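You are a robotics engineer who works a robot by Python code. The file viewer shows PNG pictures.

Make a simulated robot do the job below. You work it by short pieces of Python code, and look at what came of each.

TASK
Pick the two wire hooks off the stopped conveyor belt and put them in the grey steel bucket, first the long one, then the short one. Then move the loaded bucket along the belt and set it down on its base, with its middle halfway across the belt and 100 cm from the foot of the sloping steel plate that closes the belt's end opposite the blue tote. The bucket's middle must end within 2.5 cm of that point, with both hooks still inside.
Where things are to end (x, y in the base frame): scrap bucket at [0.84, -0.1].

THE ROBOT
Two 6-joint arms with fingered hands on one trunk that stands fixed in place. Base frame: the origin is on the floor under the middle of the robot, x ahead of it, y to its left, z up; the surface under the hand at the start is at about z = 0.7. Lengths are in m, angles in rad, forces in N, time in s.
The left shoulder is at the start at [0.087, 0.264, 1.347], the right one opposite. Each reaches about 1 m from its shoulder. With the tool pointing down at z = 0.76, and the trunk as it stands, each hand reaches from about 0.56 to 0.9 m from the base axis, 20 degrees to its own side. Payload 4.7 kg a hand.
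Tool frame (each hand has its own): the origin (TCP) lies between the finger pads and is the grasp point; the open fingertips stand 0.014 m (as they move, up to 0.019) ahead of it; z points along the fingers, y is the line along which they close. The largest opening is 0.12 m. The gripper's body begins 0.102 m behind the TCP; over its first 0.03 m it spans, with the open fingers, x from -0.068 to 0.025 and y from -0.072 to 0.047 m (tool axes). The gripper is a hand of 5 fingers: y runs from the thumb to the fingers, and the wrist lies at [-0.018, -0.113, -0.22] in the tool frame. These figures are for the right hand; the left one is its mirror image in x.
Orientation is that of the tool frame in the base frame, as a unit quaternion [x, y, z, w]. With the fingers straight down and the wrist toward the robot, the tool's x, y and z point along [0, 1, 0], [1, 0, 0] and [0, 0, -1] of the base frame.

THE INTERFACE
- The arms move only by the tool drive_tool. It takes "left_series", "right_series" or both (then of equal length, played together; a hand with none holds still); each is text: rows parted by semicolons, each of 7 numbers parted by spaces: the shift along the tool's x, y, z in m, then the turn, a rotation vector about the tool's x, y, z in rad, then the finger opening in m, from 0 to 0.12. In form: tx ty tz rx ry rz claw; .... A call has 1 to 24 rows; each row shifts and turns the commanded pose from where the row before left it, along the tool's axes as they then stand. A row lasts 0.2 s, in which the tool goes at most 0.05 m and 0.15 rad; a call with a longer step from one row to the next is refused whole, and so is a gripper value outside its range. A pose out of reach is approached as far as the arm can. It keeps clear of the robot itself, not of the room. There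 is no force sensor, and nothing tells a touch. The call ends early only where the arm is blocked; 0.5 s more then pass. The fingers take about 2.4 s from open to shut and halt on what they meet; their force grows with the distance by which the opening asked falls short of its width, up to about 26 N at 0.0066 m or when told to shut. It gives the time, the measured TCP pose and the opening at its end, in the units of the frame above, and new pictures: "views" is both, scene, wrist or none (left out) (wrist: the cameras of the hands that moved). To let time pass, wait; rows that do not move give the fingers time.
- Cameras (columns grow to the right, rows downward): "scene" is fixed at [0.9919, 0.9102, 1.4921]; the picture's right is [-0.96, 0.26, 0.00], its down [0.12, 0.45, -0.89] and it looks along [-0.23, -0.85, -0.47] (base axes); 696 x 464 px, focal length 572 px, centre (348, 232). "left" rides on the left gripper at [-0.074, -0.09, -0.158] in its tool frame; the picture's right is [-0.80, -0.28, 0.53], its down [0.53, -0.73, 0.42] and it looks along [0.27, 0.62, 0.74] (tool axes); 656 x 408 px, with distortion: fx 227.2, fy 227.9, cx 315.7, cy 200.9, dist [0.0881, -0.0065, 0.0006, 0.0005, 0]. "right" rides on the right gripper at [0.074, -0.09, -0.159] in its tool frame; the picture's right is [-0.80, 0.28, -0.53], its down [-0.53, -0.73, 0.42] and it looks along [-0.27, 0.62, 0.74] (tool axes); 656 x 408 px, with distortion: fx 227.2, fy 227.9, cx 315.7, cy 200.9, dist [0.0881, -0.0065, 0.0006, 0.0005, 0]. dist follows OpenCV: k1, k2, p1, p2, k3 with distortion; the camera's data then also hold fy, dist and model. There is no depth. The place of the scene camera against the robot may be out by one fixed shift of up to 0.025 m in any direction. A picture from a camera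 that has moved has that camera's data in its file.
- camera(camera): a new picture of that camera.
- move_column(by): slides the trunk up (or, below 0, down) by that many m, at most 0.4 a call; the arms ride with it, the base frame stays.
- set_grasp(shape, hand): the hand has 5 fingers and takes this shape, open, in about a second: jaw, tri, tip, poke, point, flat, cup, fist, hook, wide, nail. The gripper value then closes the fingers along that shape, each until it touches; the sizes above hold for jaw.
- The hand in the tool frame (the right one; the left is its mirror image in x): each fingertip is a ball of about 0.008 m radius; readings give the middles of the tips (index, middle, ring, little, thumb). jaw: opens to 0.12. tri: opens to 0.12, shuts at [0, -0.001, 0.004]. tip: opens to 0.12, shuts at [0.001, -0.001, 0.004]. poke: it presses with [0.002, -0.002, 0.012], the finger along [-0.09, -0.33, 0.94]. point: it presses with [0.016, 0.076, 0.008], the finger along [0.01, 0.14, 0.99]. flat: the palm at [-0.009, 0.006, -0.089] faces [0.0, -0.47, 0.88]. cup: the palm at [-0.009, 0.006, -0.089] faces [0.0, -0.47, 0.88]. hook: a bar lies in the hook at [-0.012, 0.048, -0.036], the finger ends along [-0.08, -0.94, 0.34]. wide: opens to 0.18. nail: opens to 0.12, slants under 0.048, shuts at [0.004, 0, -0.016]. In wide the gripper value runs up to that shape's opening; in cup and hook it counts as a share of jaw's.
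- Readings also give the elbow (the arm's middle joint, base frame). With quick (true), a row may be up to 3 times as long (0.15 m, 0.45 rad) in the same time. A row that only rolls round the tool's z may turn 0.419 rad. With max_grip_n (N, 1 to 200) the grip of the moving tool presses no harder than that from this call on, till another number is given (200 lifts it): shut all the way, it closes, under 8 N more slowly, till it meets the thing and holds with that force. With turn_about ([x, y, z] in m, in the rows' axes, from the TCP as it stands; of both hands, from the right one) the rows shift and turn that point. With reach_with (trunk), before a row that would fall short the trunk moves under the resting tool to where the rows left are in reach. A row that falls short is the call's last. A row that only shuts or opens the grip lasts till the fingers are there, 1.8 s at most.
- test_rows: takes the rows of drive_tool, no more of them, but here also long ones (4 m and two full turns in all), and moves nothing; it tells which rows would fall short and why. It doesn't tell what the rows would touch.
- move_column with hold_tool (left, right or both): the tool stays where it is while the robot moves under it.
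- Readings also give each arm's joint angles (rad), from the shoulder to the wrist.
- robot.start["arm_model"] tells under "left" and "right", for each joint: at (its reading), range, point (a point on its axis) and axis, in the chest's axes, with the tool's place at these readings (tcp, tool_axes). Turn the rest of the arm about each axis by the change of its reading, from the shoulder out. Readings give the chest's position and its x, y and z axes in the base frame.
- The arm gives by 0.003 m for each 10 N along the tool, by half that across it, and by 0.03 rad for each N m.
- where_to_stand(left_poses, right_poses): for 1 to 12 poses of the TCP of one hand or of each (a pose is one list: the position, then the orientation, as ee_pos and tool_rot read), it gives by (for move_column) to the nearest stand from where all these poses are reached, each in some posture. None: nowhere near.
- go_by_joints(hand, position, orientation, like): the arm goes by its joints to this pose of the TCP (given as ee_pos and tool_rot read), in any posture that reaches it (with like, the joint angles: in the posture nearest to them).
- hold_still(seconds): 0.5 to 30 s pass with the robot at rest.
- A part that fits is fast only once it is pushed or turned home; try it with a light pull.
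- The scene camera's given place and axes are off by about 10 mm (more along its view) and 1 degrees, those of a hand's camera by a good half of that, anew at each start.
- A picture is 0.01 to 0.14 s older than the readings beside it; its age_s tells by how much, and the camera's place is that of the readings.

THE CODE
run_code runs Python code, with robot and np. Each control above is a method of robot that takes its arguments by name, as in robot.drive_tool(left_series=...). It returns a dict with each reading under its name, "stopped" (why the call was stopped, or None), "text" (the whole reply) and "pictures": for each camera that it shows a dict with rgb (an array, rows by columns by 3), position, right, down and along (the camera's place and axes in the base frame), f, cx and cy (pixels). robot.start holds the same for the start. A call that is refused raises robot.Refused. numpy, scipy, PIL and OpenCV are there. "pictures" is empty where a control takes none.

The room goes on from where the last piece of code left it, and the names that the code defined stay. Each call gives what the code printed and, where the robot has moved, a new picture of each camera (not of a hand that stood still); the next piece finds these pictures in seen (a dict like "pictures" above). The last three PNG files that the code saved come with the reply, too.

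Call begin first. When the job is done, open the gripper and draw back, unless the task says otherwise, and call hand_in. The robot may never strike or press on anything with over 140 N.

Request:
begin()

```text
The code runs in /workdir/runs/start0.
t: 0.0
left_ee_pos: [0.7038, 0.0875, 1.1279]
left_tool_rot: [0.707, 0.707, -0.001, -0.001]
left_width: 0.1195
left_shape: jaw
left_fingertips: [[-0.0073, 0.0681, 0.0037], [0.0121, 0.0675, 0.0048], [0.0326, 0.0693, -0.0007], [0.0515, 0.0672, -0.0217], [0.0003, -0.0687, 0.0029]]
left_joint angles: [0.876, -0.098, 0.0, 1.812, -0.166, -2.007, 0.194]
left_elbow: [0.4099, 0.1733, 1.0823]
right_ee_pos: [0.5334, -0.5014, 1.1788]
right_tool_rot: [0.708, 0.706, 0.0, -0.001]
right_width: 0.1195
right_shape: jaw
right_fingertips: [[0.0077, 0.0675, 0.0036], [-0.0127, 0.0675, 0.0049], [-0.0335, 0.0688, -0.0002], [-0.0502, 0.0674, -0.0222], [-0.0002, -0.0687, 0.0033]]
right_joint angles: [0.26, 1.499, 0.0, 2.147, 1.257, -1.3, 0.679]
right_elbow: [0.1448, -0.6885, 1.3221]
trunk travel left (down, up): [-0.816, 0.124]
chest position: [0.0047, -0.0032, 1.3381]
chest axes: [[1.0, -0.0004, -0.0039], [0.0004, 1.0, 0.0023], [0.0039, -0.0023, 1.0]]
at 0 s; pictures: scene, right, left
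```

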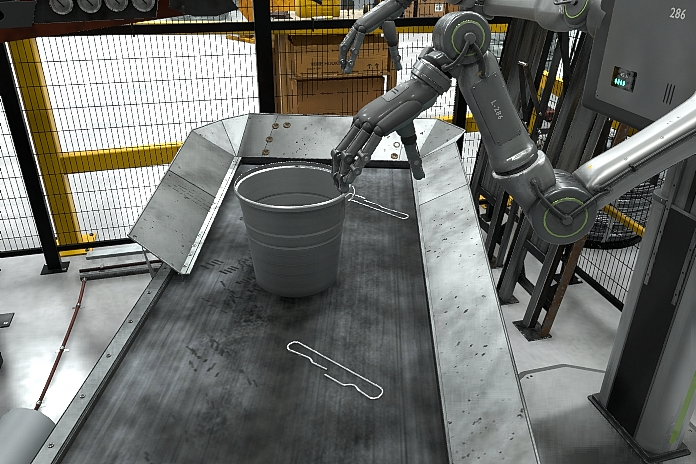

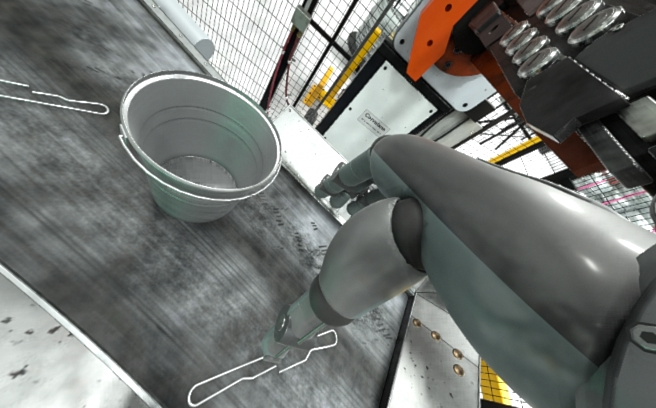

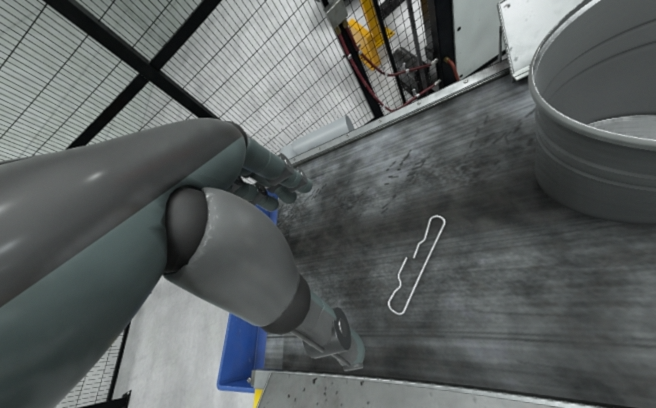

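```python
import cv2, json
from PIL import Image
S=robot.start
print(S.keys())
for k,p in S['pictures'].items():
    print(k,{a:b for a,b in p.items() if a!='rgb'})
print(S['arm_model'])
def save(img,name,s=2,box=None):
    if box is not None:
        x0,y0,x1,y1=box; img=img[y0:y1,x0:x1]
    im=cv2.resize(img,None,fx=s,fy=s,interpolation=cv2.INTER_CUBIC)
    Image.fromarray(im).save(name)
for k in ['scene','right','left']:
    save(S['pictures'][k]['rgb'],k+'0.png',2)
```

```text
dict_keys(['stopped', 'text', 't', 'left_ee_pos', 'left_tool_rot', 'left_width', 'left_shape', 'left_fingertips', 'left_joint angles', 'left_elbow', 'right_ee_pos', 'right_tool_rot', 'right_width', 'right_shape', 'right_fingertips', 'right_joint angles', 'right_elbow', 'trunk travel left (down, up)', 'chest position', 'chest axes', 'pictures', 'arm_model'])
scene {'position': array([0.9919, 0.9102, 1.4921]), 'right': array([-0.9643,  0.2649,  0.    ]), 'down': array([ 0.1233,  0.4489, -0.885 ]), 'along': array([-0.2344, -0.8534, -0.4656]), 'f': 571.5, 'cx': 348.0, 'cy': 232.0, 'age_s': 0.035}
right {'position': array([ 0.4428, -0.4279,  1.3404]), 'right': array([ 0.2785, -0.8052,  0.5236]), 'down': array([-0.7339, -0.53  , -0.4248]), 'along': array([ 0.6195, -0.266 , -0.7386]), 'f': 227.2, 'cx': 315.7, 'cy': 200.9, 'fy': 227.9, 'dist': array([ 0.0881, -0.0065,  0.0006,  0.0005,  0.    ]), 'model': 'radial', 'age_s': 0.048}
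left {'position': array([0.612 , 0.012 , 1.2867]), 'right': array([-0.28  , -0.8033, -0.5257]), 'down': array([-0.7331,  0.5325, -0.4231]), 'along': array([ 0.6197,  0.2669, -0.7381]), 'f': 227.2, 'cx': 315.7, 'cy': 200.9, 'fy': 227.9, 'dist': array([ 0.0881, -0.0065,  0.0006,  0.0005,  0.    ]), 'model': 'radial', 'age_s': 0.023}
{'left': {'at': [0.87546, -0.09809, 0.0, 1.81218, -0.16668, -2.00783, 0.19426], 'range': [[-1.15192, 2.96706], [-0.40143, 2.56563], [0.0, 0.0], [0.03491, 2.51327], [-2.86234, 2.86234], [-2.00713, 2.00713], [-3.00197, 3.00197]], 'point': [[0.0648, 0.1943, 0.0001], [0.0819, 0.2676, 0.0077], [0.1729, 0.2423, -0.0788], [0.4059, 0.176, -0.2569], [0.4801, 0.1501, -0.1809], [0.5797, 0.1121, 0.0135], [0.6131, 0.1119, -0.0303]], 'axis': [[0.0011, -0.956, -0.2933], [0.6378, -0.2252, 0.7366], [0.0, 0.0, 0.0], [-0.2976, -0.9541, -0.0341], [-0.4495, 0.1715, -0.8767], [-0.1537, -0.9816, -0.1132], [-0.607, 0.0034, 0.7947]], 'slides': [False, False, False, False, False, False, False], 'tcp': [0.6946, 0.0933, -0.206], 'tool_axes': [[0.0004, 1.0, -0.004], [1.0, -0.0003, 0.0065], [0.0065, -0.004, -1.0]]}, 'right': {'at': [0.2604, 1.49994, 0.0, 2.14623, 1.25594, -1.30027, 0.67928], 'range': [[-1.15192, 2.96706], [-0.40143, 2.56563], [0.0, 0.0], [0.03491, 2.51327], [-2.86234, 2.86234], [-2.00713, 2.00713], [-3.00197, 3.00197]], 'point': [[0.0648, -0.1882, 0.001], [0.0706, -0.2635, 0.0019], [0.0825, -0.3908, -0.0053], [0.1418, -0.6854, -0.0141], [0.2405, -0.648, 0.0138], [0.4088, -0.5138, 0.067], [0.4421, -0.514, 0.0233]], 'axis': [[-0.0012, -0.9547, 0.2977], [-0.9653, -0.0766, -0.2495], [0.0, 0.0, 0.0], [-0.2437, -0.0779, 0.9667], [0.759, 0.6052, 0.2401], [0.4986, -0.7774, 0.3834], [0.6062, -0.0033, -0.7953]], 'slides': [False, False, False, False, False, False, False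], 'tcp': [0.5235, -0.4968, -0.1527], 'tool_axes': [[0.0013, 1.0, -0.0032], [1.0, -0.0013, 0.0056], [0.0056, -0.0032, -1.0]]}}
at 0 s; pictures: scene0.png, right0.png, left0.png
```

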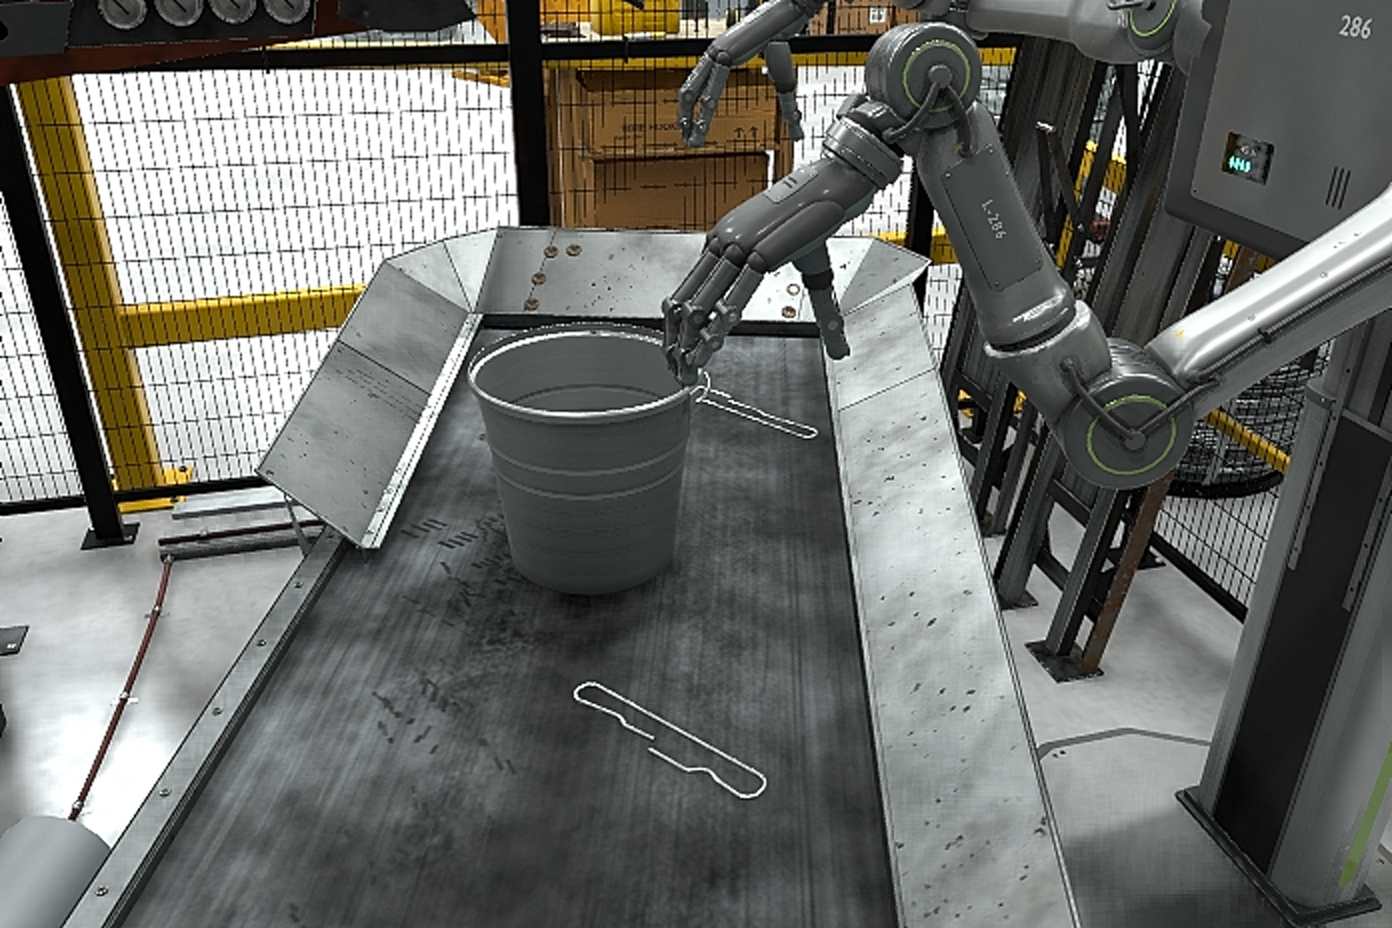

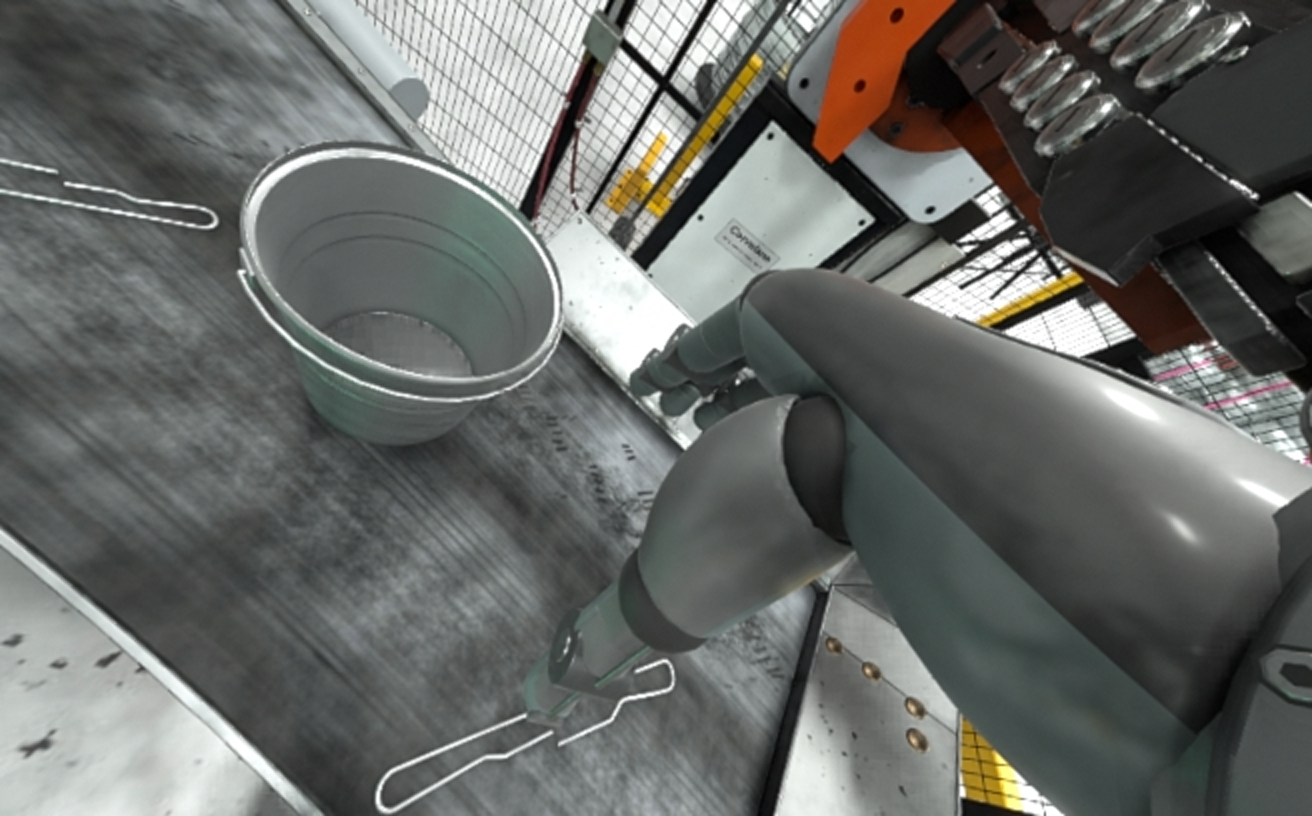

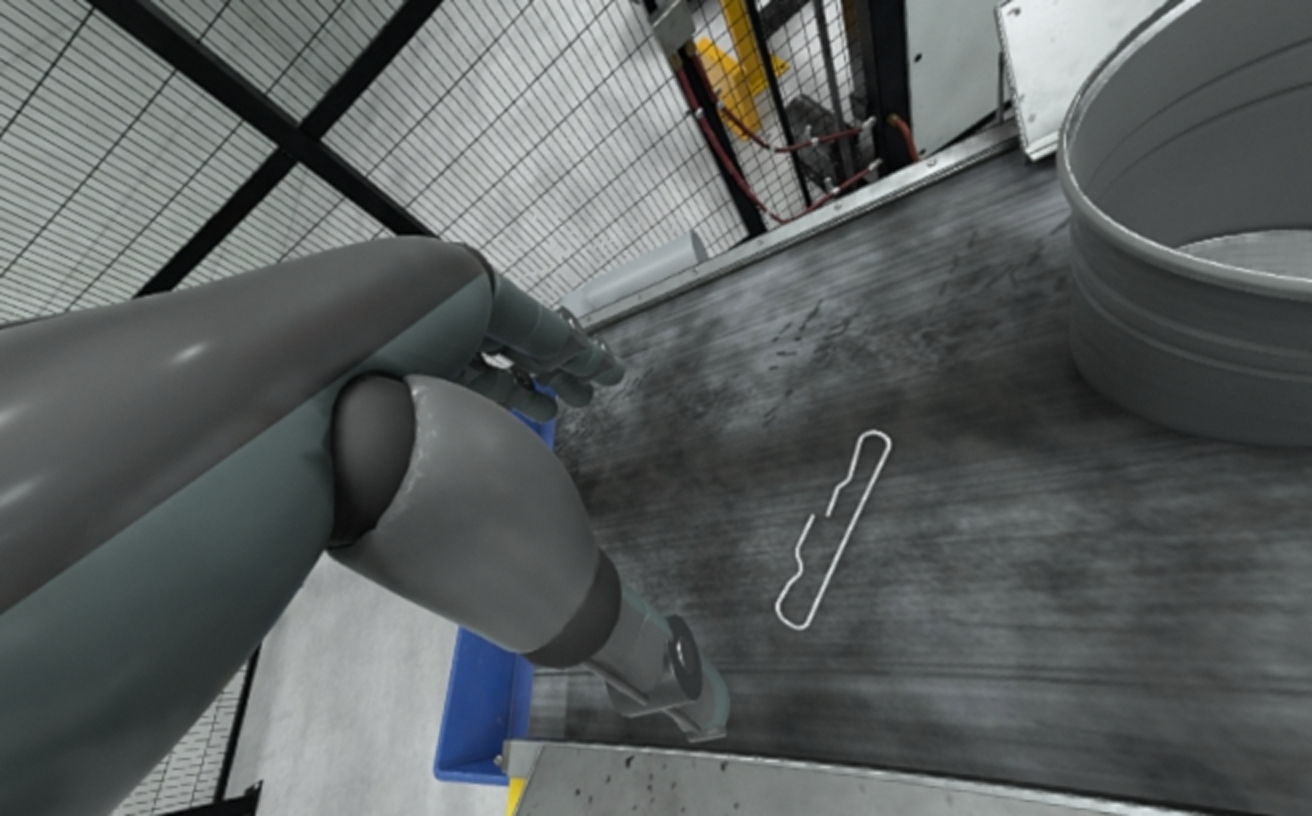

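```python
from scipy.spatial.transform import Rotation as Rot
np.set_printoptions(precision=4,suppress=True,linewidth=160)
def Kd(p):
    K=np.array([[p['f'],0,p['cx']],[0,p.get('fy',p['f']),p['cy']],[0,0,1.]])
    d=np.array(p.get('dist',np.zeros(5)),float)
    return K,d
def ray(p,u,v):
    K,d=Kd(p)
    n=cv2.undistortPointsIter(np.array([[[u,v]]],float),K,d,None,None,(cv2.TERM_CRITERIA_COUNT|cv2.TERM_CRITERIA_EPS,100,1e-10))[0,0]
    r=n[0]*np.array(p['right'])+n[1]*np.array(p['down'])+np.array(p['along'])
    return np.array(p['position']),r/np.linalg.norm(r)
def onz(p,u,v,z):
    o,r=ray(p,u,v); return o+r*(z-o[2])/r[2]
def proj(p,X):
    X=np.atleast_2d(np.array(X,float))-np.array(p['position'])
    c=np.stack([X@np.array(p['right']),X@np.array(p['down']),X@np.array(p['along'])],1)
    K,d=Kd(p)
    uv,_=cv2.projectPoints(c,np.zeros(3),np.zeros(3),K,d)
    return uv[:,0,:]
def tri(obs):
    A=np.zeros((3,3));b=np.zeros(3)
    rs=[ray(*o) for o in obs]
    for o,r in rs:
        M=np.eye(3)-np.outer(r,r);A+=M;b+=M@o
    X=np.linalg.solve(A,b)
    return X,[float(np.linalg.norm(np.cross(X-o,r))) for o,r in rs]
P0=S['pictures']
sc,ri,le=P0['scene'],P0['right'],P0['left']
h=lambda u,v:((u+.5)/2-.5,(v+.5)/2-.5)
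# near hook gap tips
print(tri([(sc,*h(654,739)),(le,*h(828,515)),(ri,*h(65,184))]))
print(tri([(sc,*h(649,749)),(le,*h(813,516)),(ri,*h(57,172))]))
print(tri([(sc,*h(578,688)),(le,*h(878,432)),(ri,*h(216,220))]))
print(tri([(sc,*h(760,792)),(le,*h(790,625))]))
print('far hook')
print(tri([(sc,*h(816,434)),(ri,*h(380,803))]))
for z in [0.7]:
    print('hookA ends', onz(le,*h(878,432),z),onz(le,*h(790,625),z),onz(sc,*h(578,688),z),onz(sc,*h(760,792),z))
    print('hookB ends', onz(ri,*h(380,803),z),onz(ri,*h(673,672),z),onz(sc,*h(816,434),z))
    print('plate foot', onz(sc,*h(482,328),z),onz(sc,*h(820,336),z), onz(ri,*h(815,590),z),onz(ri,*h(757,812),z))
    print('belt edges', onz(sc,*h(120,926),z),onz(sc,*h(345,545),z),onz(sc,*h(893,926),z),onz(sc,*h(840,500),z))
    print('bucket bottom', onz(sc,*h(592,596),z),onz(sc,*h(514,560),z),onz(sc,*h(673,560),z))
```

```text
(array([0.7902, 0.0442, 0.7121]), [0.007894359935268712, 0.003310795861339816, 0.006221018549043291])
(array([0.7978, 0.0582, 0.7121]), [0.008764081908438219, 0.004101956410929956, 0.005489550804981206])
(array([ 0.8492, -0.0534,  0.713 ]), [0.008784292932563111, 0.004009839987458709, 0.007518013508565134])
(array([0.7103, 0.1383, 0.7073]), [0.006597002965097644, 0.006597002965097476])
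far hook
(array([ 0.3914, -0.5609,  0.7148]), [0.0056298569229176, 0.005629856922917564])
hookA ends [ 0.8513 -0.0576  0.7   ] [0.7053 0.1424 0.7   ] [ 0.8551 -0.0734  0.7   ] [0.7136 0.1281 0.7   ]
hookB ends [ 0.3848 -0.5619  0.7   ] [ 0.5948 -0.8662  0.7   ] [ 0.3852 -0.591   0.7   ]
plate foot [ 0.8419 -1.1954  0.7   ] [ 0.2293 -0.9835  0.7   ] [ 0.8385 -1.1504  0.7   ] [ 0.4912 -1.0409  0.7   ]
belt edges [1.2823 0.1346 0.7   ] [ 1.0982 -0.445   0.7   ] [0.6546 0.3071 0.7   ] [ 0.427  -0.3849  0.7   ]
bucket bottom [ 0.8076 -0.2428  0.7   ] [ 0.8889 -0.3497  0.7   ] [ 0.692  -0.2956  0.7   ]
at 0 s; pictures: none, as the robot has not moved
```

```python
AM=S['arm_model']
def fk_chest(hand,q):
    m=AM[hand]; T=np.eye(4); pts=[]
    for i in range(7):
        p=np.array(m['point'][i]); pts.append(T[:3,:3]@p+T[:3,3])
        a=np.array(m['axis'][i]); n=np.linalg.norm(a)
        if n<1e-6: continue
        R=Rot.from_rotvec(a/n*(q[i]-m['at'][i])).as_matrix()
        Ti=np.eye(4);Ti[:3,:3]=R;Ti[:3,3]=p-R@p
        T=T@Ti
    R0=Rot.from_matrix(np.array(m['tool_axes']).T).as_matrix()
    return T[:3,:3]@np.array(m['tcp'])+T[:3,3], T[:3,:3]@R0, np.array(pts)
def fk(hand,q,chest):
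    p,R,pts=fk_chest(hand,q); return p+chest,R,pts+chest
from scipy.optimize import least_squares
IDX=[0,1,3,4,5,6]
def ik(hand,p,R,chest,q0):
    rg=np.array(AM[hand]['range'])[IDX]
    def full(x):
        q=np.zeros(7);q[IDX]=x;return q
    def f(x):
        pp,RR,_=fk(hand,full(x),chest)
        return np.r_[pp-p,0.3*Rot.from_matrix(RR@R.T).as_rotvec()]
    x0=np.clip(np.array(q0)[IDX],rg[:,0]+1e-4,rg[:,1]-1e-4)
    r=least_squares(f,x0,bounds=(rg[:,0],rg[:,1]),max_nfev=60)
    return full(r.x),float(np.linalg.norm(r.fun))
def Rdown(yaw):
    # tool z down, tool y at yaw (deg) from base x
    a=np.radians(yaw); y=np.array([np.cos(a),np.sin(a),0]); z=np.array([0,0,-1.]); return np.stack([np.cross(y,z),y,z],1)
print(fk('right',S['right_joint angles'],np.array(S['chest position']))[0])
save(sc['rgb'],'a.png',6,(220,150,420,310))
save(ri['rgb'],'b.png',6,(100,55,300,235))
save(ri['rgb'],'c.png',7,(175,310,355,408))
```

```text
[ 0.5279 -0.4993  1.1849]
at 0 s; pictures: a.png, b.png, c.png
```

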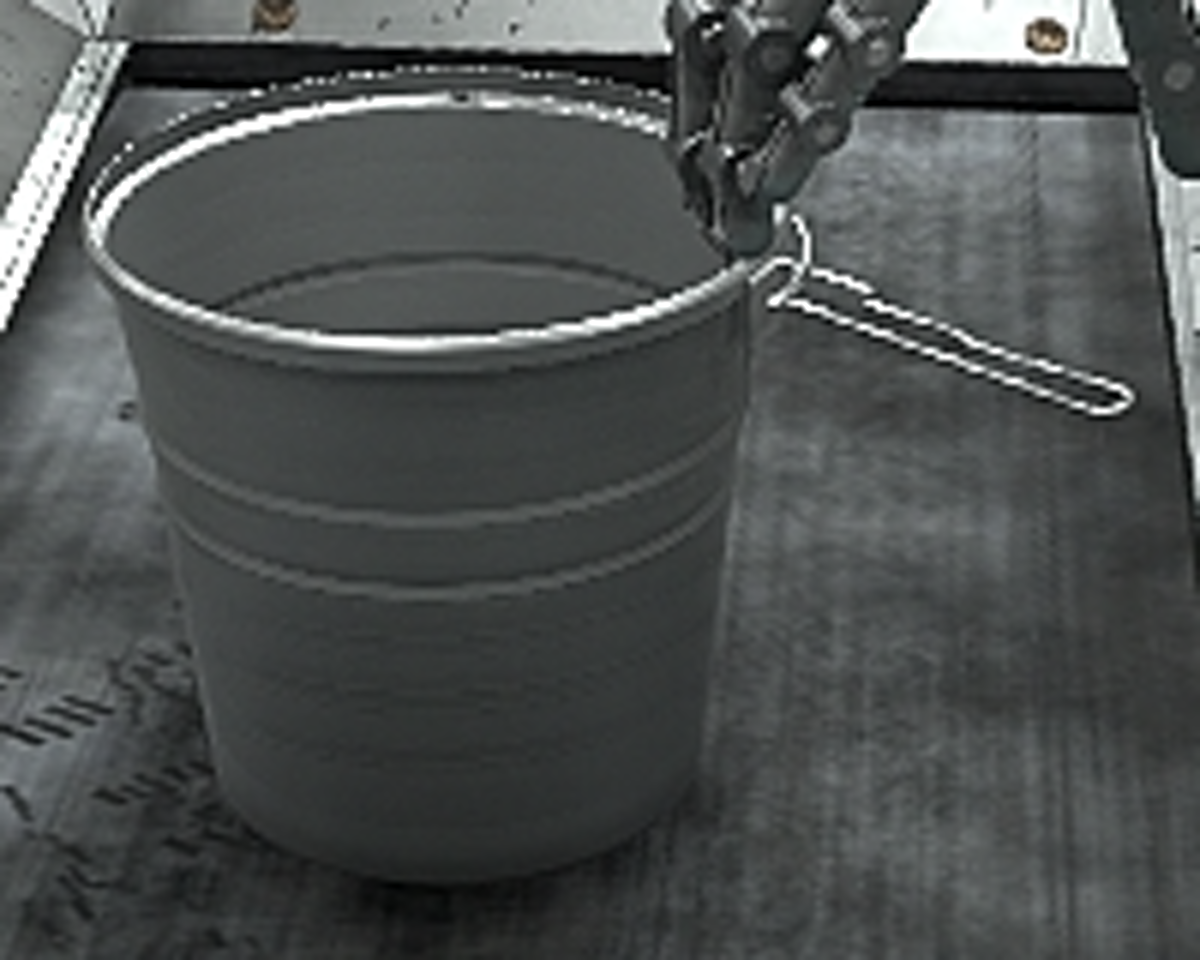

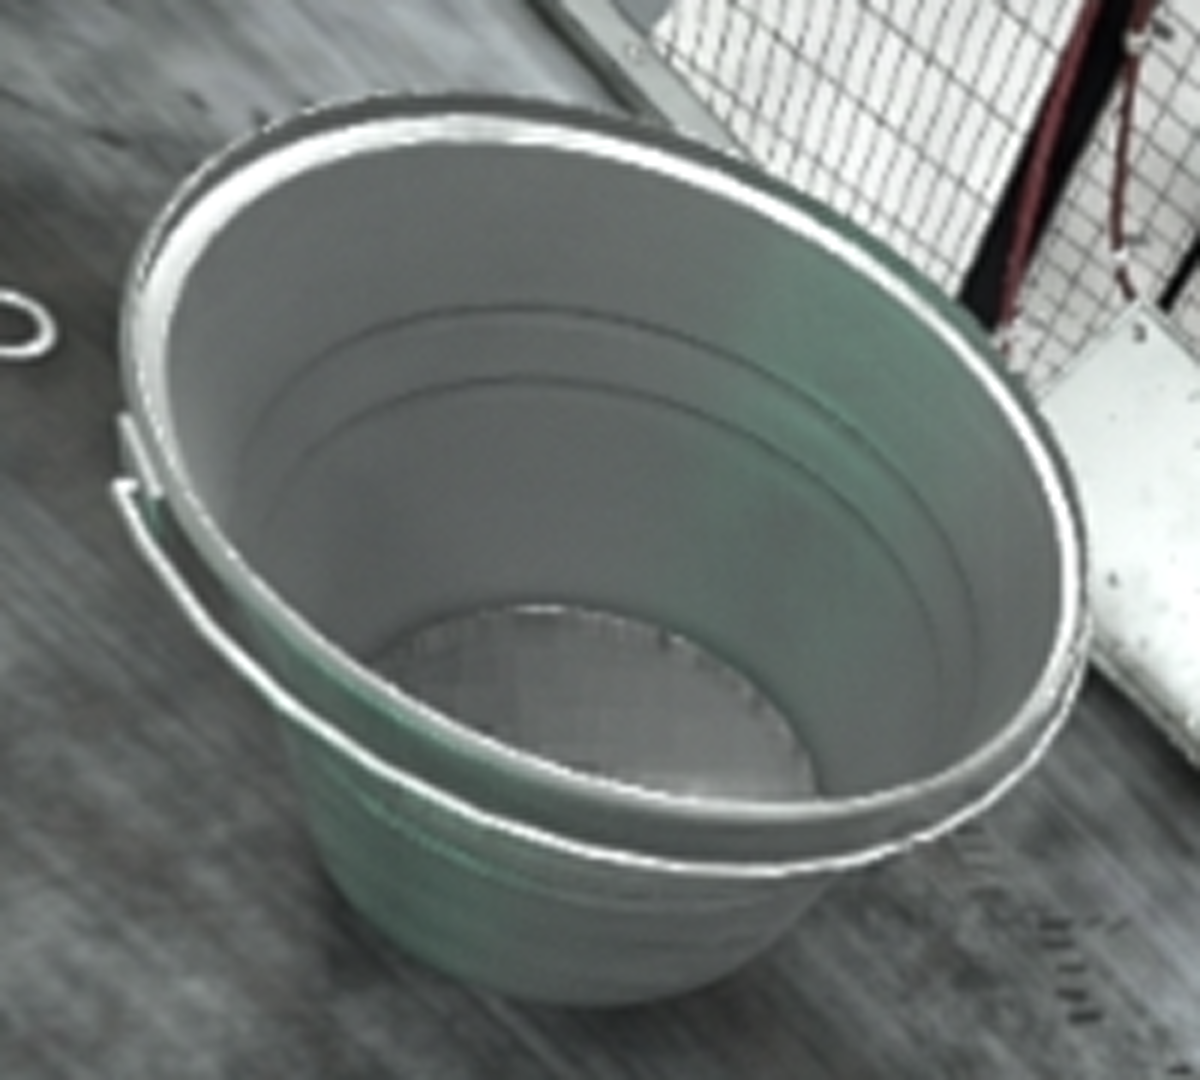

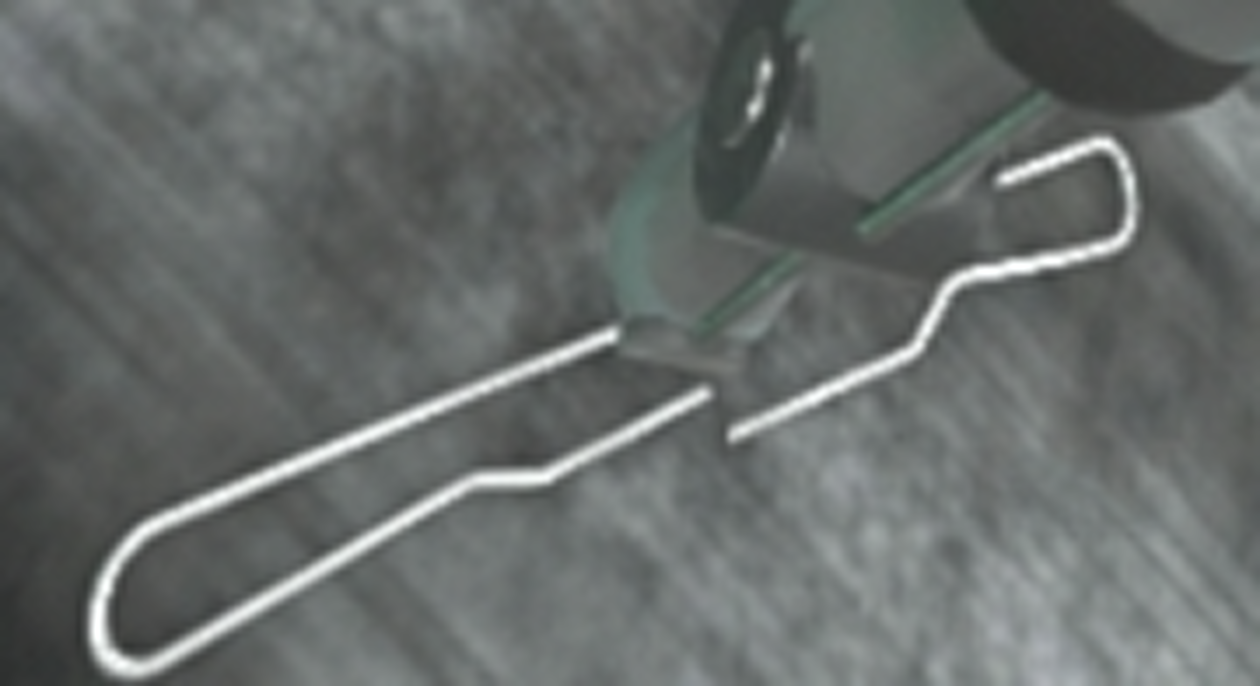

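```python
def zp(box,s):
    return lambda u,v:(box[0]+(u+.5)/s-.5,box[1]+(v+.5)/s-.5)
za=zp((220,150),6); zb=zp((100,55),6); zc=zp((175,310),7)
def fitcirc(P):
    P=np.array(P)[:,:2]
    A=np.c_[2*P,np.ones(len(P))]; s=np.linalg.lstsq(A,(P**2).sum(1),rcond=None)[0]
    r=np.sqrt(s[2]+s[0]**2+s[1]**2); return s[:2],r,np.std(np.linalg.norm(P-s[:2],axis=1))
rim_s=[za(*p) for p in [(88,215),(130,147),(250,92),(450,68),(600,85),(150,295),(260,332),(400,345),(560,328),(700,283)]]
rim_r=[zb(*p) for p in [(130,340),(165,230),(270,128),(430,92),(620,112),(800,190),(980,330),(1075,500),(1080,620),(1030,725),(900,798),(760,808),(560,772),(380,692),(230,555),(160,450)]]
rim_l=[h(*p) for p in [(1062,160),(1080,100),(1130,40),(1175,2),(1085,205),(1150,245),(1230,270),(1305,283)]]
for z in [0.94,0.96,0.97,0.98,1.0]:
    print(z,fitcirc([onz(sc,*p,z) for p in rim_s]),fitcirc([onz(ri,*p,z) for p in rim_r]),fitcirc([onz(le,*p,z) for p in rim_l]))
bs=[za(*p) for p in [(222,800),(280,850),(360,877),(440,884),(540,872),(630,835),(695,780)]]
br=[zb(*p) for p in [(325,870),(380,935),(480,990),(590,1008),(700,985),(770,940)]]
print(fitcirc([onz(sc,*p,0.7) for p in bs]),fitcirc([onz(ri,*p,0.7) for p in br]))
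hk=[(615,332),(150,525),(105,580),(100,640),(140,670),(475,480),(545,477),(708,392),(730,436),(915,348),(955,282),(1120,242),(1130,190),(1105,143),(998,182)]
HB=np.array([onz(ri,*zc(*p),0.702) for p in hk]);print(HB)
```

```text
0.94 (array([ 0.778 , -0.3973]), np.float64(0.1445947565001057), np.float64(0.002395249510273143)) (array([ 0.7964, -0.3107]), np.float64(0.14335124949826494), np.float64(0.0013145056212327817)) (array([ 0.7891, -0.3527]), np.float64(0.14398535952854385), np.float64(0.0005769611866038449))
0.96 (array([ 0.7858, -0.3499]), np.float64(0.13935676495871638), np.float64(0.002308480826691447)) (array([ 0.7787, -0.3166]), np.float64(0.13619084742542728), np.float64(0.0012488459997925842)) (array([ 0.7789, -0.3317]), np.float64(0.13567931052199078), np.float64(0.0005436781645903604))
0.97 (array([ 0.7896, -0.3263]), np.float64(0.13673776918802003), np.float64(0.002265096484900528)) (array([ 0.7699, -0.3195]), np.float64(0.1326106463890047), np.float64(0.0012160161890724746)) (array([ 0.7738, -0.3212]), np.float64(0.13152628601871708), np.float64(0.0005270366535836063))
0.98 (array([ 0.7935, -0.3026]), np.float64(0.13411877341732528), np.float64(0.0022217121431097084)) (array([ 0.761 , -0.3224]), np.float64(0.1290304453525834), np.float64(0.001183186378352389)) (array([ 0.7687, -0.3107]), np.float64(0.12737326151544515), np.float64(0.0005103951425768557))
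1.0 (array([ 0.8013, -0.2552]), np.float64(0.12888078187593538), np.float64(0.0021349434595280214)) (array([ 0.7434, -0.3283]), np.float64(0.12187004327974582), np.float64(0.0011175267569121818)) (array([ 0.7585, -0.2896]), np.float64(0.11906721250889116), np.float64(0.0004771121205634072))
(array([ 0.7863, -0.3517]), np.float64(0.10651659434248344), np.float64(0.0007531192013960242)) (array([ 0.7804, -0.3155]), np.float64(0.10184870884154339), np.float64(0.00020127425638306887))
[[ 0.4846 -0.6712  0.702 ]
 [ 0.4081 -0.5578  0.702 ]
 [ 0.3956 -0.5534  0.702 ]
 [ 0.3849 -0.5597  0.702 ]
 [ 0.3819 -0.5735  0.702 ]
 [ 0.4391 -0.644   0.702 ]
 [ 0.4454 -0.6656  0.702 ]
 [ 0.4796 -0.7108  0.702 ]
 [ 0.4713 -0.7236  0.702 ]
 [ 0.5139 -0.7848  0.702 ]
 [ 0.5373 -0.7946  0.702 ]
 [ 0.5735 -0.8644  0.702 ]
 [ 0.5918 -0.8645  0.702 ]
 [ 0.6031 -0.8482  0.702 ]
 [ 0.5731 -0.8028  0.702 ]]
at 0 s; pictures: none, as the robot has not moved
```

```python
chest0=np.array(S['chest position'])
def iks(hand,p,R,chest,n=12,seed=0):
    rng=np.random.default_rng(seed); rg=np.array(AM[hand]['range']); out=[]
    for i in range(n):
        q0=S[hand+'_joint angles'] if i==0 else rng.uniform(rg[:,0],rg[:,1]+1e-9)
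        q,e=ik(hand,np.array(p),R,chest,q0)
        if e<1e-3 and not any(np.abs(q-o).max()<0.05 for o in out): out.append(q)
    return out
for dz in [0,-0.1]:
  ch=chest0+[0,0,dz]
  for p in [(0.43,-0.62,0.69),(0.43,-0.62,0.8),(0.43,-0.62,0.95),(0.43,-0.62,1.1),(0.49,-0.71,0.69)]:
    q,e=ik('right',np.array(p),Rdown(35),ch,S['right_joint angles'])
    print(dz,p,q,round(e,4),fk('right',q,ch)[2][3])
for yaw in [0,35,70]:
  for tilt in [0,30,60,80]:
    R=Rdown(yaw)@Rot.from_euler('y',tilt,degrees=True).as_matrix()
    for p in [(0.775,-0.32,0.98),(0.775,-0.32,1.3)]:
        q,e=ik('right',np.array(p),R,chest0,S['right_joint angles'])
        print(yaw,tilt,p,R[:,0],q,round(e,4))
```

```text
0 (0.43, -0.62, 0.69) [-0.0718  0.8031  0.      1.144   1.5368 -0.9258 -1.2856] 0.0 [ 0.0746 -0.5752  1.0422]
0 (0.43, -0.62, 0.8) [-0.178   0.999   0.      1.4637  1.568  -0.9236 -0.9966] 0.0 [ 0.0405 -0.6266  1.1087]
0 (0.43, -0.62, 0.95) [-0.31    1.3845  0.      1.7214  1.8176 -0.7921 -0.7916] 0.0 [ 0.033  -0.6865  1.2617]
0 (0.43, -0.62, 1.1) [-0.5304  1.9229  0.      1.7135  2.5795 -0.6376 -1.1214] 0.0287 [ 0.0969 -0.6722  1.4719]
0 (0.49, -0.71, 0.69) [ 0.3603  0.8206  0.      0.3289  1.6635 -1.0978 -1.7941] 0.0 [ 0.2393 -0.569   1.0845]
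-0.1 (0.43, -0.62, 0.69) [-0.1699  0.9787  0.      1.44    1.5604 -0.9262 -1.0184] 0.0 [ 0.0424 -0.6219  1.0013]
-0.1 (0.43, -0.62, 0.8) [-0.2581  1.2356  0.      1.6548  1.6995 -0.8593 -0.8279] 0.0 [ 0.0311 -0.6702  1.1004]
-0.1 (0.43, -0.62, 0.95) [-0.658   1.9227  0.      1.7724  2.6956 -0.4763 -1.2849] 0.0047 [ 0.0946 -0.6733  1.3685]
-0.1 (0.43, -0.62, 1.1) [-0.237   1.9234  0.      1.5974  2.4334 -0.9839 -0.8853] 0.0574 [ 0.1005 -0.6695  1.3805]
-0.1 (0.49, -0.71, 0.69) [ 0.1194  0.9684  0.      0.9348  1.6534 -1.1015 -1.3384] 0.0 [ 0.1452 -0.6174  1.0046]
0 0 (0.775, -0.32, 0.98) [0. 1. 0.] [ 0.6658  0.353   0.      1.4952  0.2945 -1.4999  0.1629] 0.0
0 0 (0.775, -0.32, 1.3) [0. 1. 0.] [ 1.1567  0.5522  0.      1.4935  0.5058 -1.9805  0.2696] 0.0
0 30 (0.775, -0.32, 0.98) [0.    0.866 0.5  ] [ 0.611   0.5217  0.      1.3425  0.9078 -1.2459  0.2624] 0.0
0 30 (0.775, -0.32, 1.3) [0.    0.866 0.5  ] [ 1.0399  0.7332  0.      1.4267  1.055  -1.6669  0.5724] 0.0
0 60 (0.775, -0.32, 0.98) [0.    0.5   0.866] [ 0.5864  0.5642  0.      1.0407  1.5469 -1.0725  0.0495] 0.0
0 60 (0.775, -0.32, 1.3) [0.    0.5   0.866] [ 0.8748  0.8076  0.      1.3533  1.5018 -1.2981  0.6628] 0.0
0 80 (0.775, -0.32, 0.98) [0.     0.1736 0.9848] [ 0.6255  0.5329  0.      0.7374  1.9674 -1.1297 -0.1814] 0.0
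0 80 (0.775, -0.32, 1.3) [0.     0.1736 0.9848] [ 0.7694  0.789   0.      1.3117  1.7902 -1.0844  0.6351] 0.0
35 0 (0.775, -0.32, 0.98) [-0.5736  0.8192  0.    ] [ 0.7179  0.4568  0.      1.3114  0.7671 -1.4494 -0.4537] 0.0
35 0 (0.775, -0.32, 1.3) [-0.5736  0.8192  0.    ] [ 1.1784  0.6377  0.      1.3081  0.9322 -1.8601 -0.2236] 0.0
35 30 (0.775, -0.32, 0.98) [-0.4967  0.7094  0.5   ] [ 0.8952  0.5294  0.      0.7267  1.2255 -1.4871 -0.564 ] 0.0
35 30 (0.775, -0.32, 1.3) [-0.4967  0.7094  0.5   ] [ 1.2504  0.6906  0.      0.8625  1.2971 -1.8167 -0.1708] 0.0
35 60 (0.775, -0.32, 0.98) [-0.2868  0.4096  0.866 ] [ 1.0355  0.5426  0.      0.1712  1.5331 -1.5913 -0.6721] 0.0432
35 60 (0.775, -0.32, 1.3) [-0.2868  0.4096  0.866 ] [ 1.4166  0.6852  0.      0.171   1.5205 -1.8457 -0.3029] 0.0053
35 80 (0.775, -0.32, 0.98) [-0.0996  0.1422  0.9848] [ 0.9594  0.5338  0.      0.1712  1.7645 -1.6674 -0.4959] 0.0785
35 80 (0.775, -0.32, 1.3) [-0.0996  0.1422  0.9848] [ 1.316   0.6721  0.      0.171   1.8085 -1.8648 -0.1039] 0.0193
70 0 (0.775, -0.32, 0.98) [-0.9397  0.342   0.    ] [ 0.88    0.4806  0.      0.936   1.0388 -1.6065 -1.1523] 0.0
70 0 (0.775, -0.32, 1.3) [-0.9397  0.342   0.    ] [ 1.3053  0.6325  0.      0.9314  1.1564 -1.9509 -0.8651] 0.0
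70 30 (0.775, -0.32, 0.98) [-0.8138  0.2962  0.5   ] [ 1.1875  0.4784  0.      0.1713  1.0795 -1.7053 -1.2575] 0.0456
70 30 (0.775, -0.32, 1.3) [-0.8138  0.2962  0.5   ] [ 1.5857  0.6078  0.      0.1278  1.0983 -2.0071 -0.9949] 0.0366
70 60 (0.775, -0.32, 0.98) [-0.4698  0.171   0.866 ] [ 1.1293  0.4854  0.      0.1713  1.2512 -1.9037 -0.9443] 0.1255
70 60 (0.775, -0.32, 1.3) [-0.4698  0.171   0.866 ] [ 1.5161  0.6019  0.      0.0349  1.3623 -2.0071 -0.6488] 0.1138
70 80 (0.775, -0.32, 0.98) [-0.1632  0.0594  0.9848] [ 1.0648  0.4838  0.      0.1691  1.4505 -2.0071 -0.665 ] 0.1684
70 80 (0.775, -0.32, 1.3) [-0.1632  0.0594  0.9848] [ 1.2017  0.6002  0.      0.4935  1.9378 -2.0071  0.0288] 0.1383
at 0 s; pictures: none, as the robot has not moved
```

```python
last=S
def pose(hand,r=None):
    r=r or last
    return np.array(r[hand+'_ee_pos']),Rot.from_quat(r[hand+'_tool_rot']).as_matrix()
cmd={k:pose(k,S) for k in ['left','right']}
grip={'left':0.12,'right':0.12}
def interp(p0,R0,p1,R1,n):
    rv=Rot.from_matrix(R0.T@R1).as_rotvec()
    return [(p0+(p1-p0)*(i+1)/n,R0@Rot.from_rotvec(rv*(i+1)/n).as_matrix()) for i in range(n)]
def nsteps(p0,R0,p1,R1,ds,da):
    return max(1,int(np.ceil(max(np.linalg.norm(p1-p0)/ds,Rot.from_matrix(R0.T@R1).magnitude()/da)-1e-9)))
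def rows_of(p0,R0,path,gs):
    out=[]
    for (p,R),g in zip(path,gs):
        t=R0.T@(p-p0); rv=Rot.from_matrix(R0.T@R).as_rotvec()
        out.append(' '.join('%.6f'%x for x in [*t,*rv,g])); p0,R0=p,R
    return '; '.join(out)
def report(hands=('left','right')):
    for k in hands:
        p,R=pose(k); 
        print(k,'t',last['t'],'p',p,'err',p-cmd[k][0],'rot err',Rot.from_matrix(R@cmd[k][1].T).as_rotvec(),'w',last[k+'_width'],'q',np.array(last[k+'_joint angles']),'chest',last['chest position'],'stopped',last['stopped'])
def play(paths,gs=None,views='none',**kw):
    # paths: dict hand->list of poses (same length)
    global last
    n=len(next(iter(paths.values())))
    for i in range(0,n,24):
        a={}
        for k,path in paths.items():
            seg=path[i:i+24]
            g=(gs[k][i:i+24] if gs and k in gs else [grip[k]]*len(seg))
            a[k+'_series']=rows_of(*cmd[k],seg,g)
        v=views if i+24>=n else 'none'
        if v!='none': a['views']=v
        last=robot.drive_tool(**a,**kw)
        for k,path in paths.items():
            cmd[k]=path[i:i+24][-1]
            if gs and k in gs: grip[k]=gs[k][i:i+24][-1]
        if last['stopped']:
            print('STOPPED',last['stopped']); print(last['text'])
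            for k in paths: cmd[k]=pose(k)
            return False
    return True
def move(hand,p=None,R=None,g=None,ds=0.035,da=0.1,views='none',quiet=False,**kw):
    p0,R0=cmd[hand]; p=p0 if p is None else np.array(p,float); R=R0 if R is None else R
    n=nsteps(p0,R0,p,R,ds,da)
    ok=play({hand:interp(p0,R0,p,R,n)},{hand:[grip[hand] if g is None else g]*n},views=views,**kw)
    if not quiet: report([hand])
    return ok
def snap(c):
    return robot.camera(camera=c)['pictures'][c]
views_log=[]
move('right',(0.45,-0.62,0.93),Rdown(35))
print(last['text'])
```

```text
right t 3.2 p [ 0.4493 -0.6207  0.9319] err [-0.0007 -0.0007  0.0019] rot err [0.0036 0.0026 0.004 ] w 0.1198 q [-0.232  1.307  0.     1.681  1.742 -0.864 -0.782] chest [0.0056, -0.0031, 1.3395] stopped None
t: 3.2
left_ee_pos: [0.7033, 0.0879, 1.1279]
left_tool_rot: [0.707, 0.707, -0.001, -0.002]
left_width: 0.1195
left_shape: jaw
left_fingertips: [[-0.0073, 0.0681, 0.0037], [0.0121, 0.0675, 0.0048], [0.0326, 0.0693, -0.0007], [0.0515, 0.0672, -0.0217], [0.0003, -0.0687, 0.0029]]
left_joint angles: [0.876, -0.098, 0.0, 1.81, -0.166, -2.009, 0.194]
left_elbow: [0.4099, 0.1754, 1.0803]
right_ee_pos: [0.4493, -0.6207, 0.9319]
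right_tool_rot: [0.46, 0.888, 0.001, -0.002]
right_width: 0.1198
right_shape: jaw
right_fingertips: [[0.0077, 0.0675, 0.0036], [-0.0127, 0.0675, 0.0049], [-0.0335, 0.0688, -0.0002], [-0.0502, 0.0674, -0.0222], [-0.0002, -0.0687, 0.0033]]
right_joint angles: [-0.232, 1.307, 0.0, 1.681, 1.742, -0.864, -0.782]
right_elbow: [0.0466, -0.6774, 1.2261]
right joints allow a turn about the tool's z of: [2.094, -1.396]
trunk travel left (down, up): [-0.816, 0.124]
chest position: [0.0056, -0.0031, 1.3395]
chest axes: [[1.0, 0.0, -0.0033], [0.0, 1.0, 0.0025], [0.0033, -0.0025, 1.0]]
at 3 s; pictures: scene, right
```

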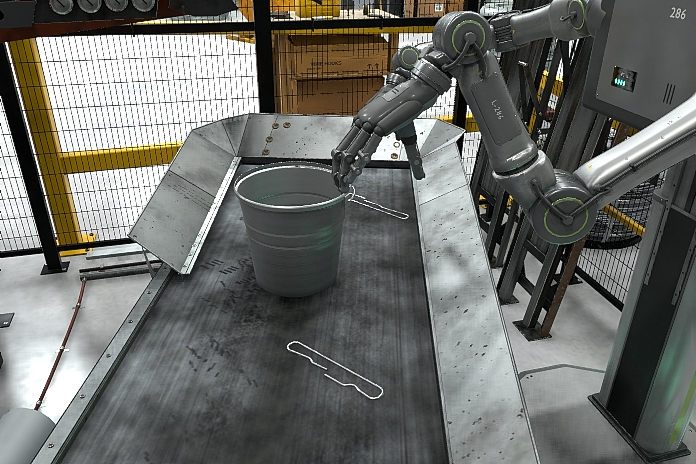

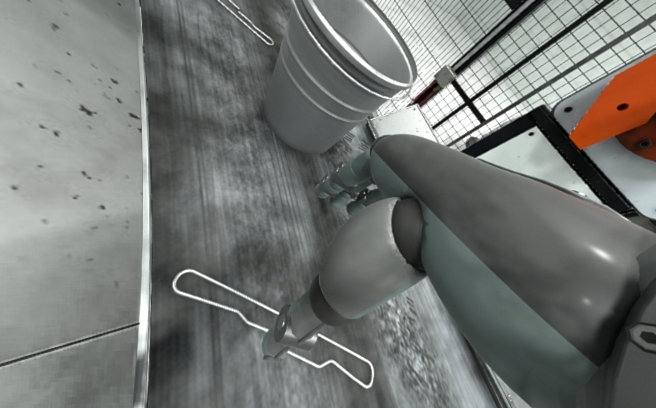

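```python
V1=seen['right']; views_log.append(V1)
for p in [(0.62,0.35,1.1),(0.65,0.35,1.05),(0.6,0.4,1.08)]:
    print(ik('left',np.array(p),Rdown(0),chest0,last['left_joint angles']))
move('left',(0.62,0.36,1.08),Rdown(0))
last=robot.set_grasp(shape='nail',hand='right')
print(last['right_fingertips'],last['right_width'])
move('right',g=0.044)
print(last['right_fingertips'],last['right_width'])
V2=snap('right'); views_log.append(V2)
save(V2['rgb'],'a.png',2)
```

```text
(array([ 0.5718,  0.6211,  0.    ,  2.107 ,  0.6006, -1.9334,  0.4541]), 7.6335832495178e-16)
(array([ 0.5278,  0.5375,  0.    ,  1.9886,  0.4873, -1.8102,  0.3425]), 2.3611280987799614e-09)
(array([ 0.4547,  0.7814,  0.    ,  2.1108,  0.7241, -1.7767,  0.4871]), 1.1089770996400887e-12)
left t 4.6 p [0.6979 0.1075 1.1236] err [ 0.0779 -0.2525  0.0436] rot err [ 0.     -0.0057  0.0014] w 0.1195 q [ 0.848 -0.058  0.     1.855 -0.127 -2.019  0.192] chest [0.0056, -0.003, 1.3395] stopped None
[[0.0002, 0.0674, 0.0033], [-0.0098, -0.0039, -0.0551], [-0.0298, -0.0091, -0.061], [-0.0426, -0.0111, -0.0678], [0.0002, -0.0682, 0.0017]] 0.1141
right t 7.9 p [ 0.4493 -0.6209  0.9317] err [-0.0007 -0.0009  0.0017] rot err [0.0036 0.0026 0.004 ] w 0.0441 q [-0.232  1.307  0.     1.679  1.742 -0.866 -0.782] chest [0.0056, -0.0032, 1.3395] stopped None
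[[0.0022, 0.0298, -0.0146], [-0.0103, -0.0048, -0.0566], [-0.0286, -0.009, -0.0656], [-0.043, -0.011, -0.0737], [0.0002, -0.0307, -0.0177]] 0.0441
at 8 s; pictures: scene, right, left, a.png
```

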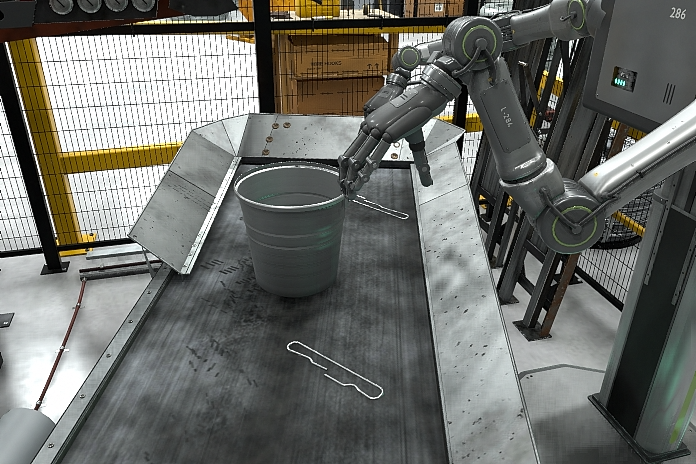

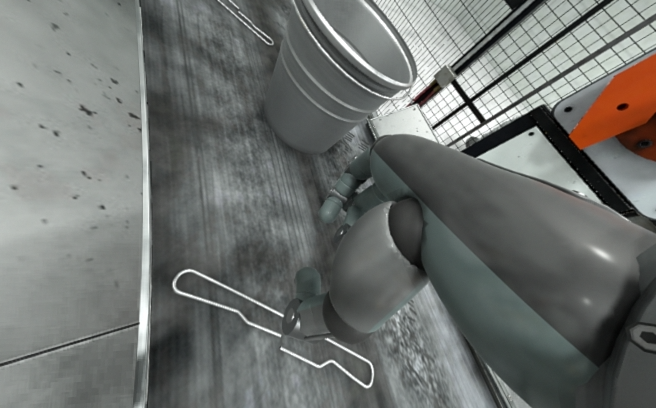

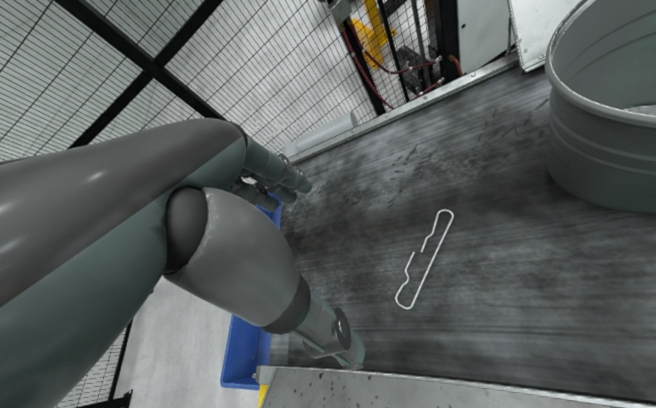

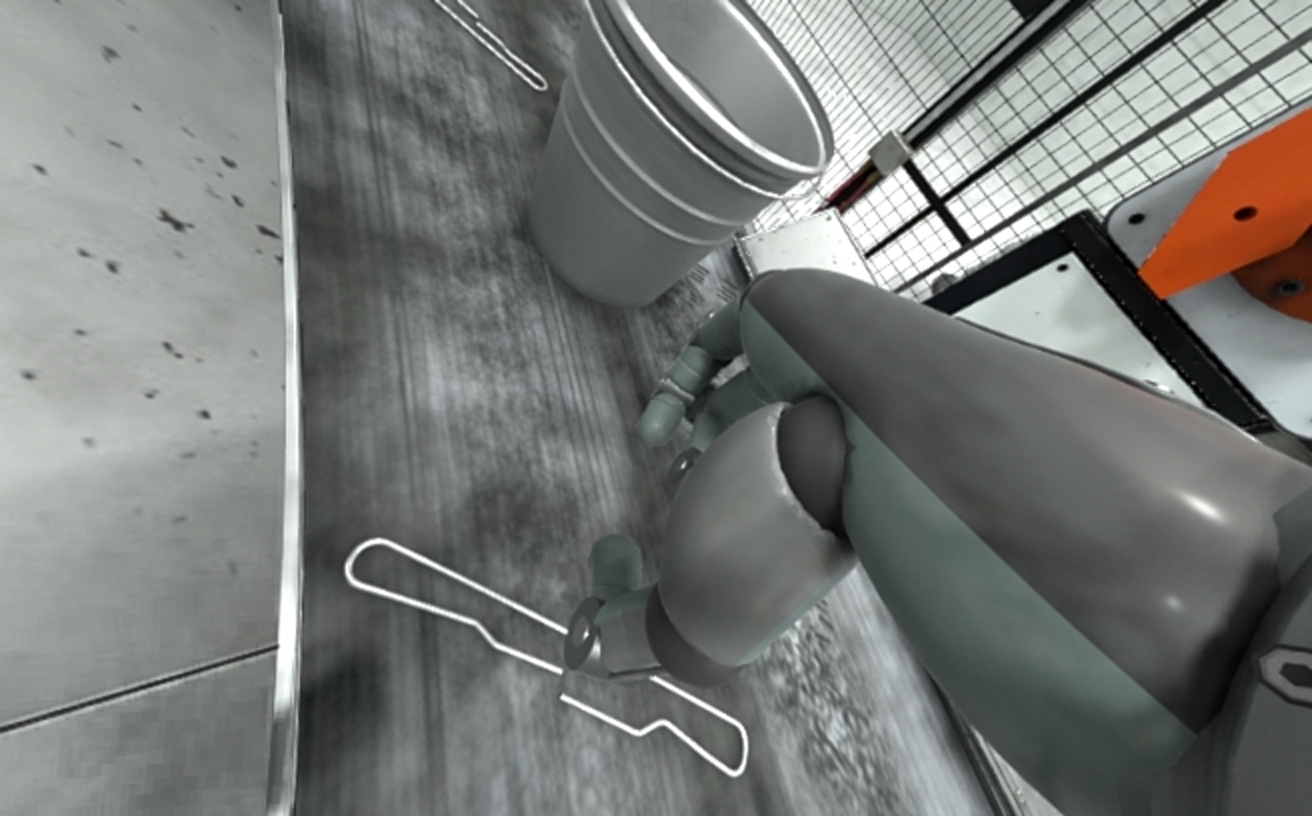

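```python
def play(paths,gs=None,views='none',tol=0.012,**kw):
    global last
    n=len(next(iter(paths.values())))
    for i in range(0,n,24):
        a={}
        for k,path in paths.items():
            seg=path[i:i+24]
            g=(gs[k][i:i+24] if gs and k in gs else [grip[k]]*len(seg))
            a[k+'_series']=rows_of(*cmd[k],seg,g)
        v=views if i+24>=n else 'none'
        if v!='none': a['views']=v
        last=robot.drive_tool(**a,**kw)
        bad=False
        for k,path in paths.items():
            cmd[k]=path[i:i+24][-1]
            if gs and k in gs: grip[k]=gs[k][i:i+24][-1]
            p,R=pose(k)
            if np.linalg.norm(p-cmd[k][0])>tol or Rot.from_matrix(R@cmd[k][1].T).magnitude()>0.08: bad=True
        if last['stopped'] or bad or 'short' in last['text']:
            print('STOPPED/SHORT',last['stopped']); print(last['text'])
            for k in paths: cmd[k]=pose(k)
            return False
    return True
cmd['left']=pose('left')
ok=move('left',(0.70,0.11,1.04),Rdown(0))
if ok: move('left',(0.64,0.36,1.04),Rdown(0))
print(last.keys())
```

```text
left t 9.1 p [0.6988 0.1109 1.0405] err [-0.0012  0.0009  0.0005] rot err [ 0.0028 -0.0028 -0.0028] w 0.1195 q [ 0.695 -0.11   0.     1.815 -0.176 -1.833  0.147] chest [0.0054, -0.0032, 1.3395] stopped None
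left t 11.3 p [0.6415 0.3603 1.0396] err [ 0.0015  0.0003 -0.0004] rot err [ 0.0014 -0.0042 -0.0057] w 0.1195 q [ 0.485  0.574  0.     2.016  0.52  -1.775  0.358] chest [0.0033, -0.0025, 1.3374] stopped None
dict_keys(['stopped', 'text', 't', 'left_ee_pos', 'left_tool_rot', 'left_width', 'left_shape', 'left_fingertips', 'left_joint angles', 'left_elbow', 'right_ee_pos', 'right_tool_rot', 'right_width', 'right_shape', 'right_fingertips', 'right_joint angles', 'right_elbow', "left joints allow a turn about the tool's z of", 'trunk travel left (down, up)', 'chest position', 'chest axes', 'pictures'])
at 11 s; pictures: scene, left
```

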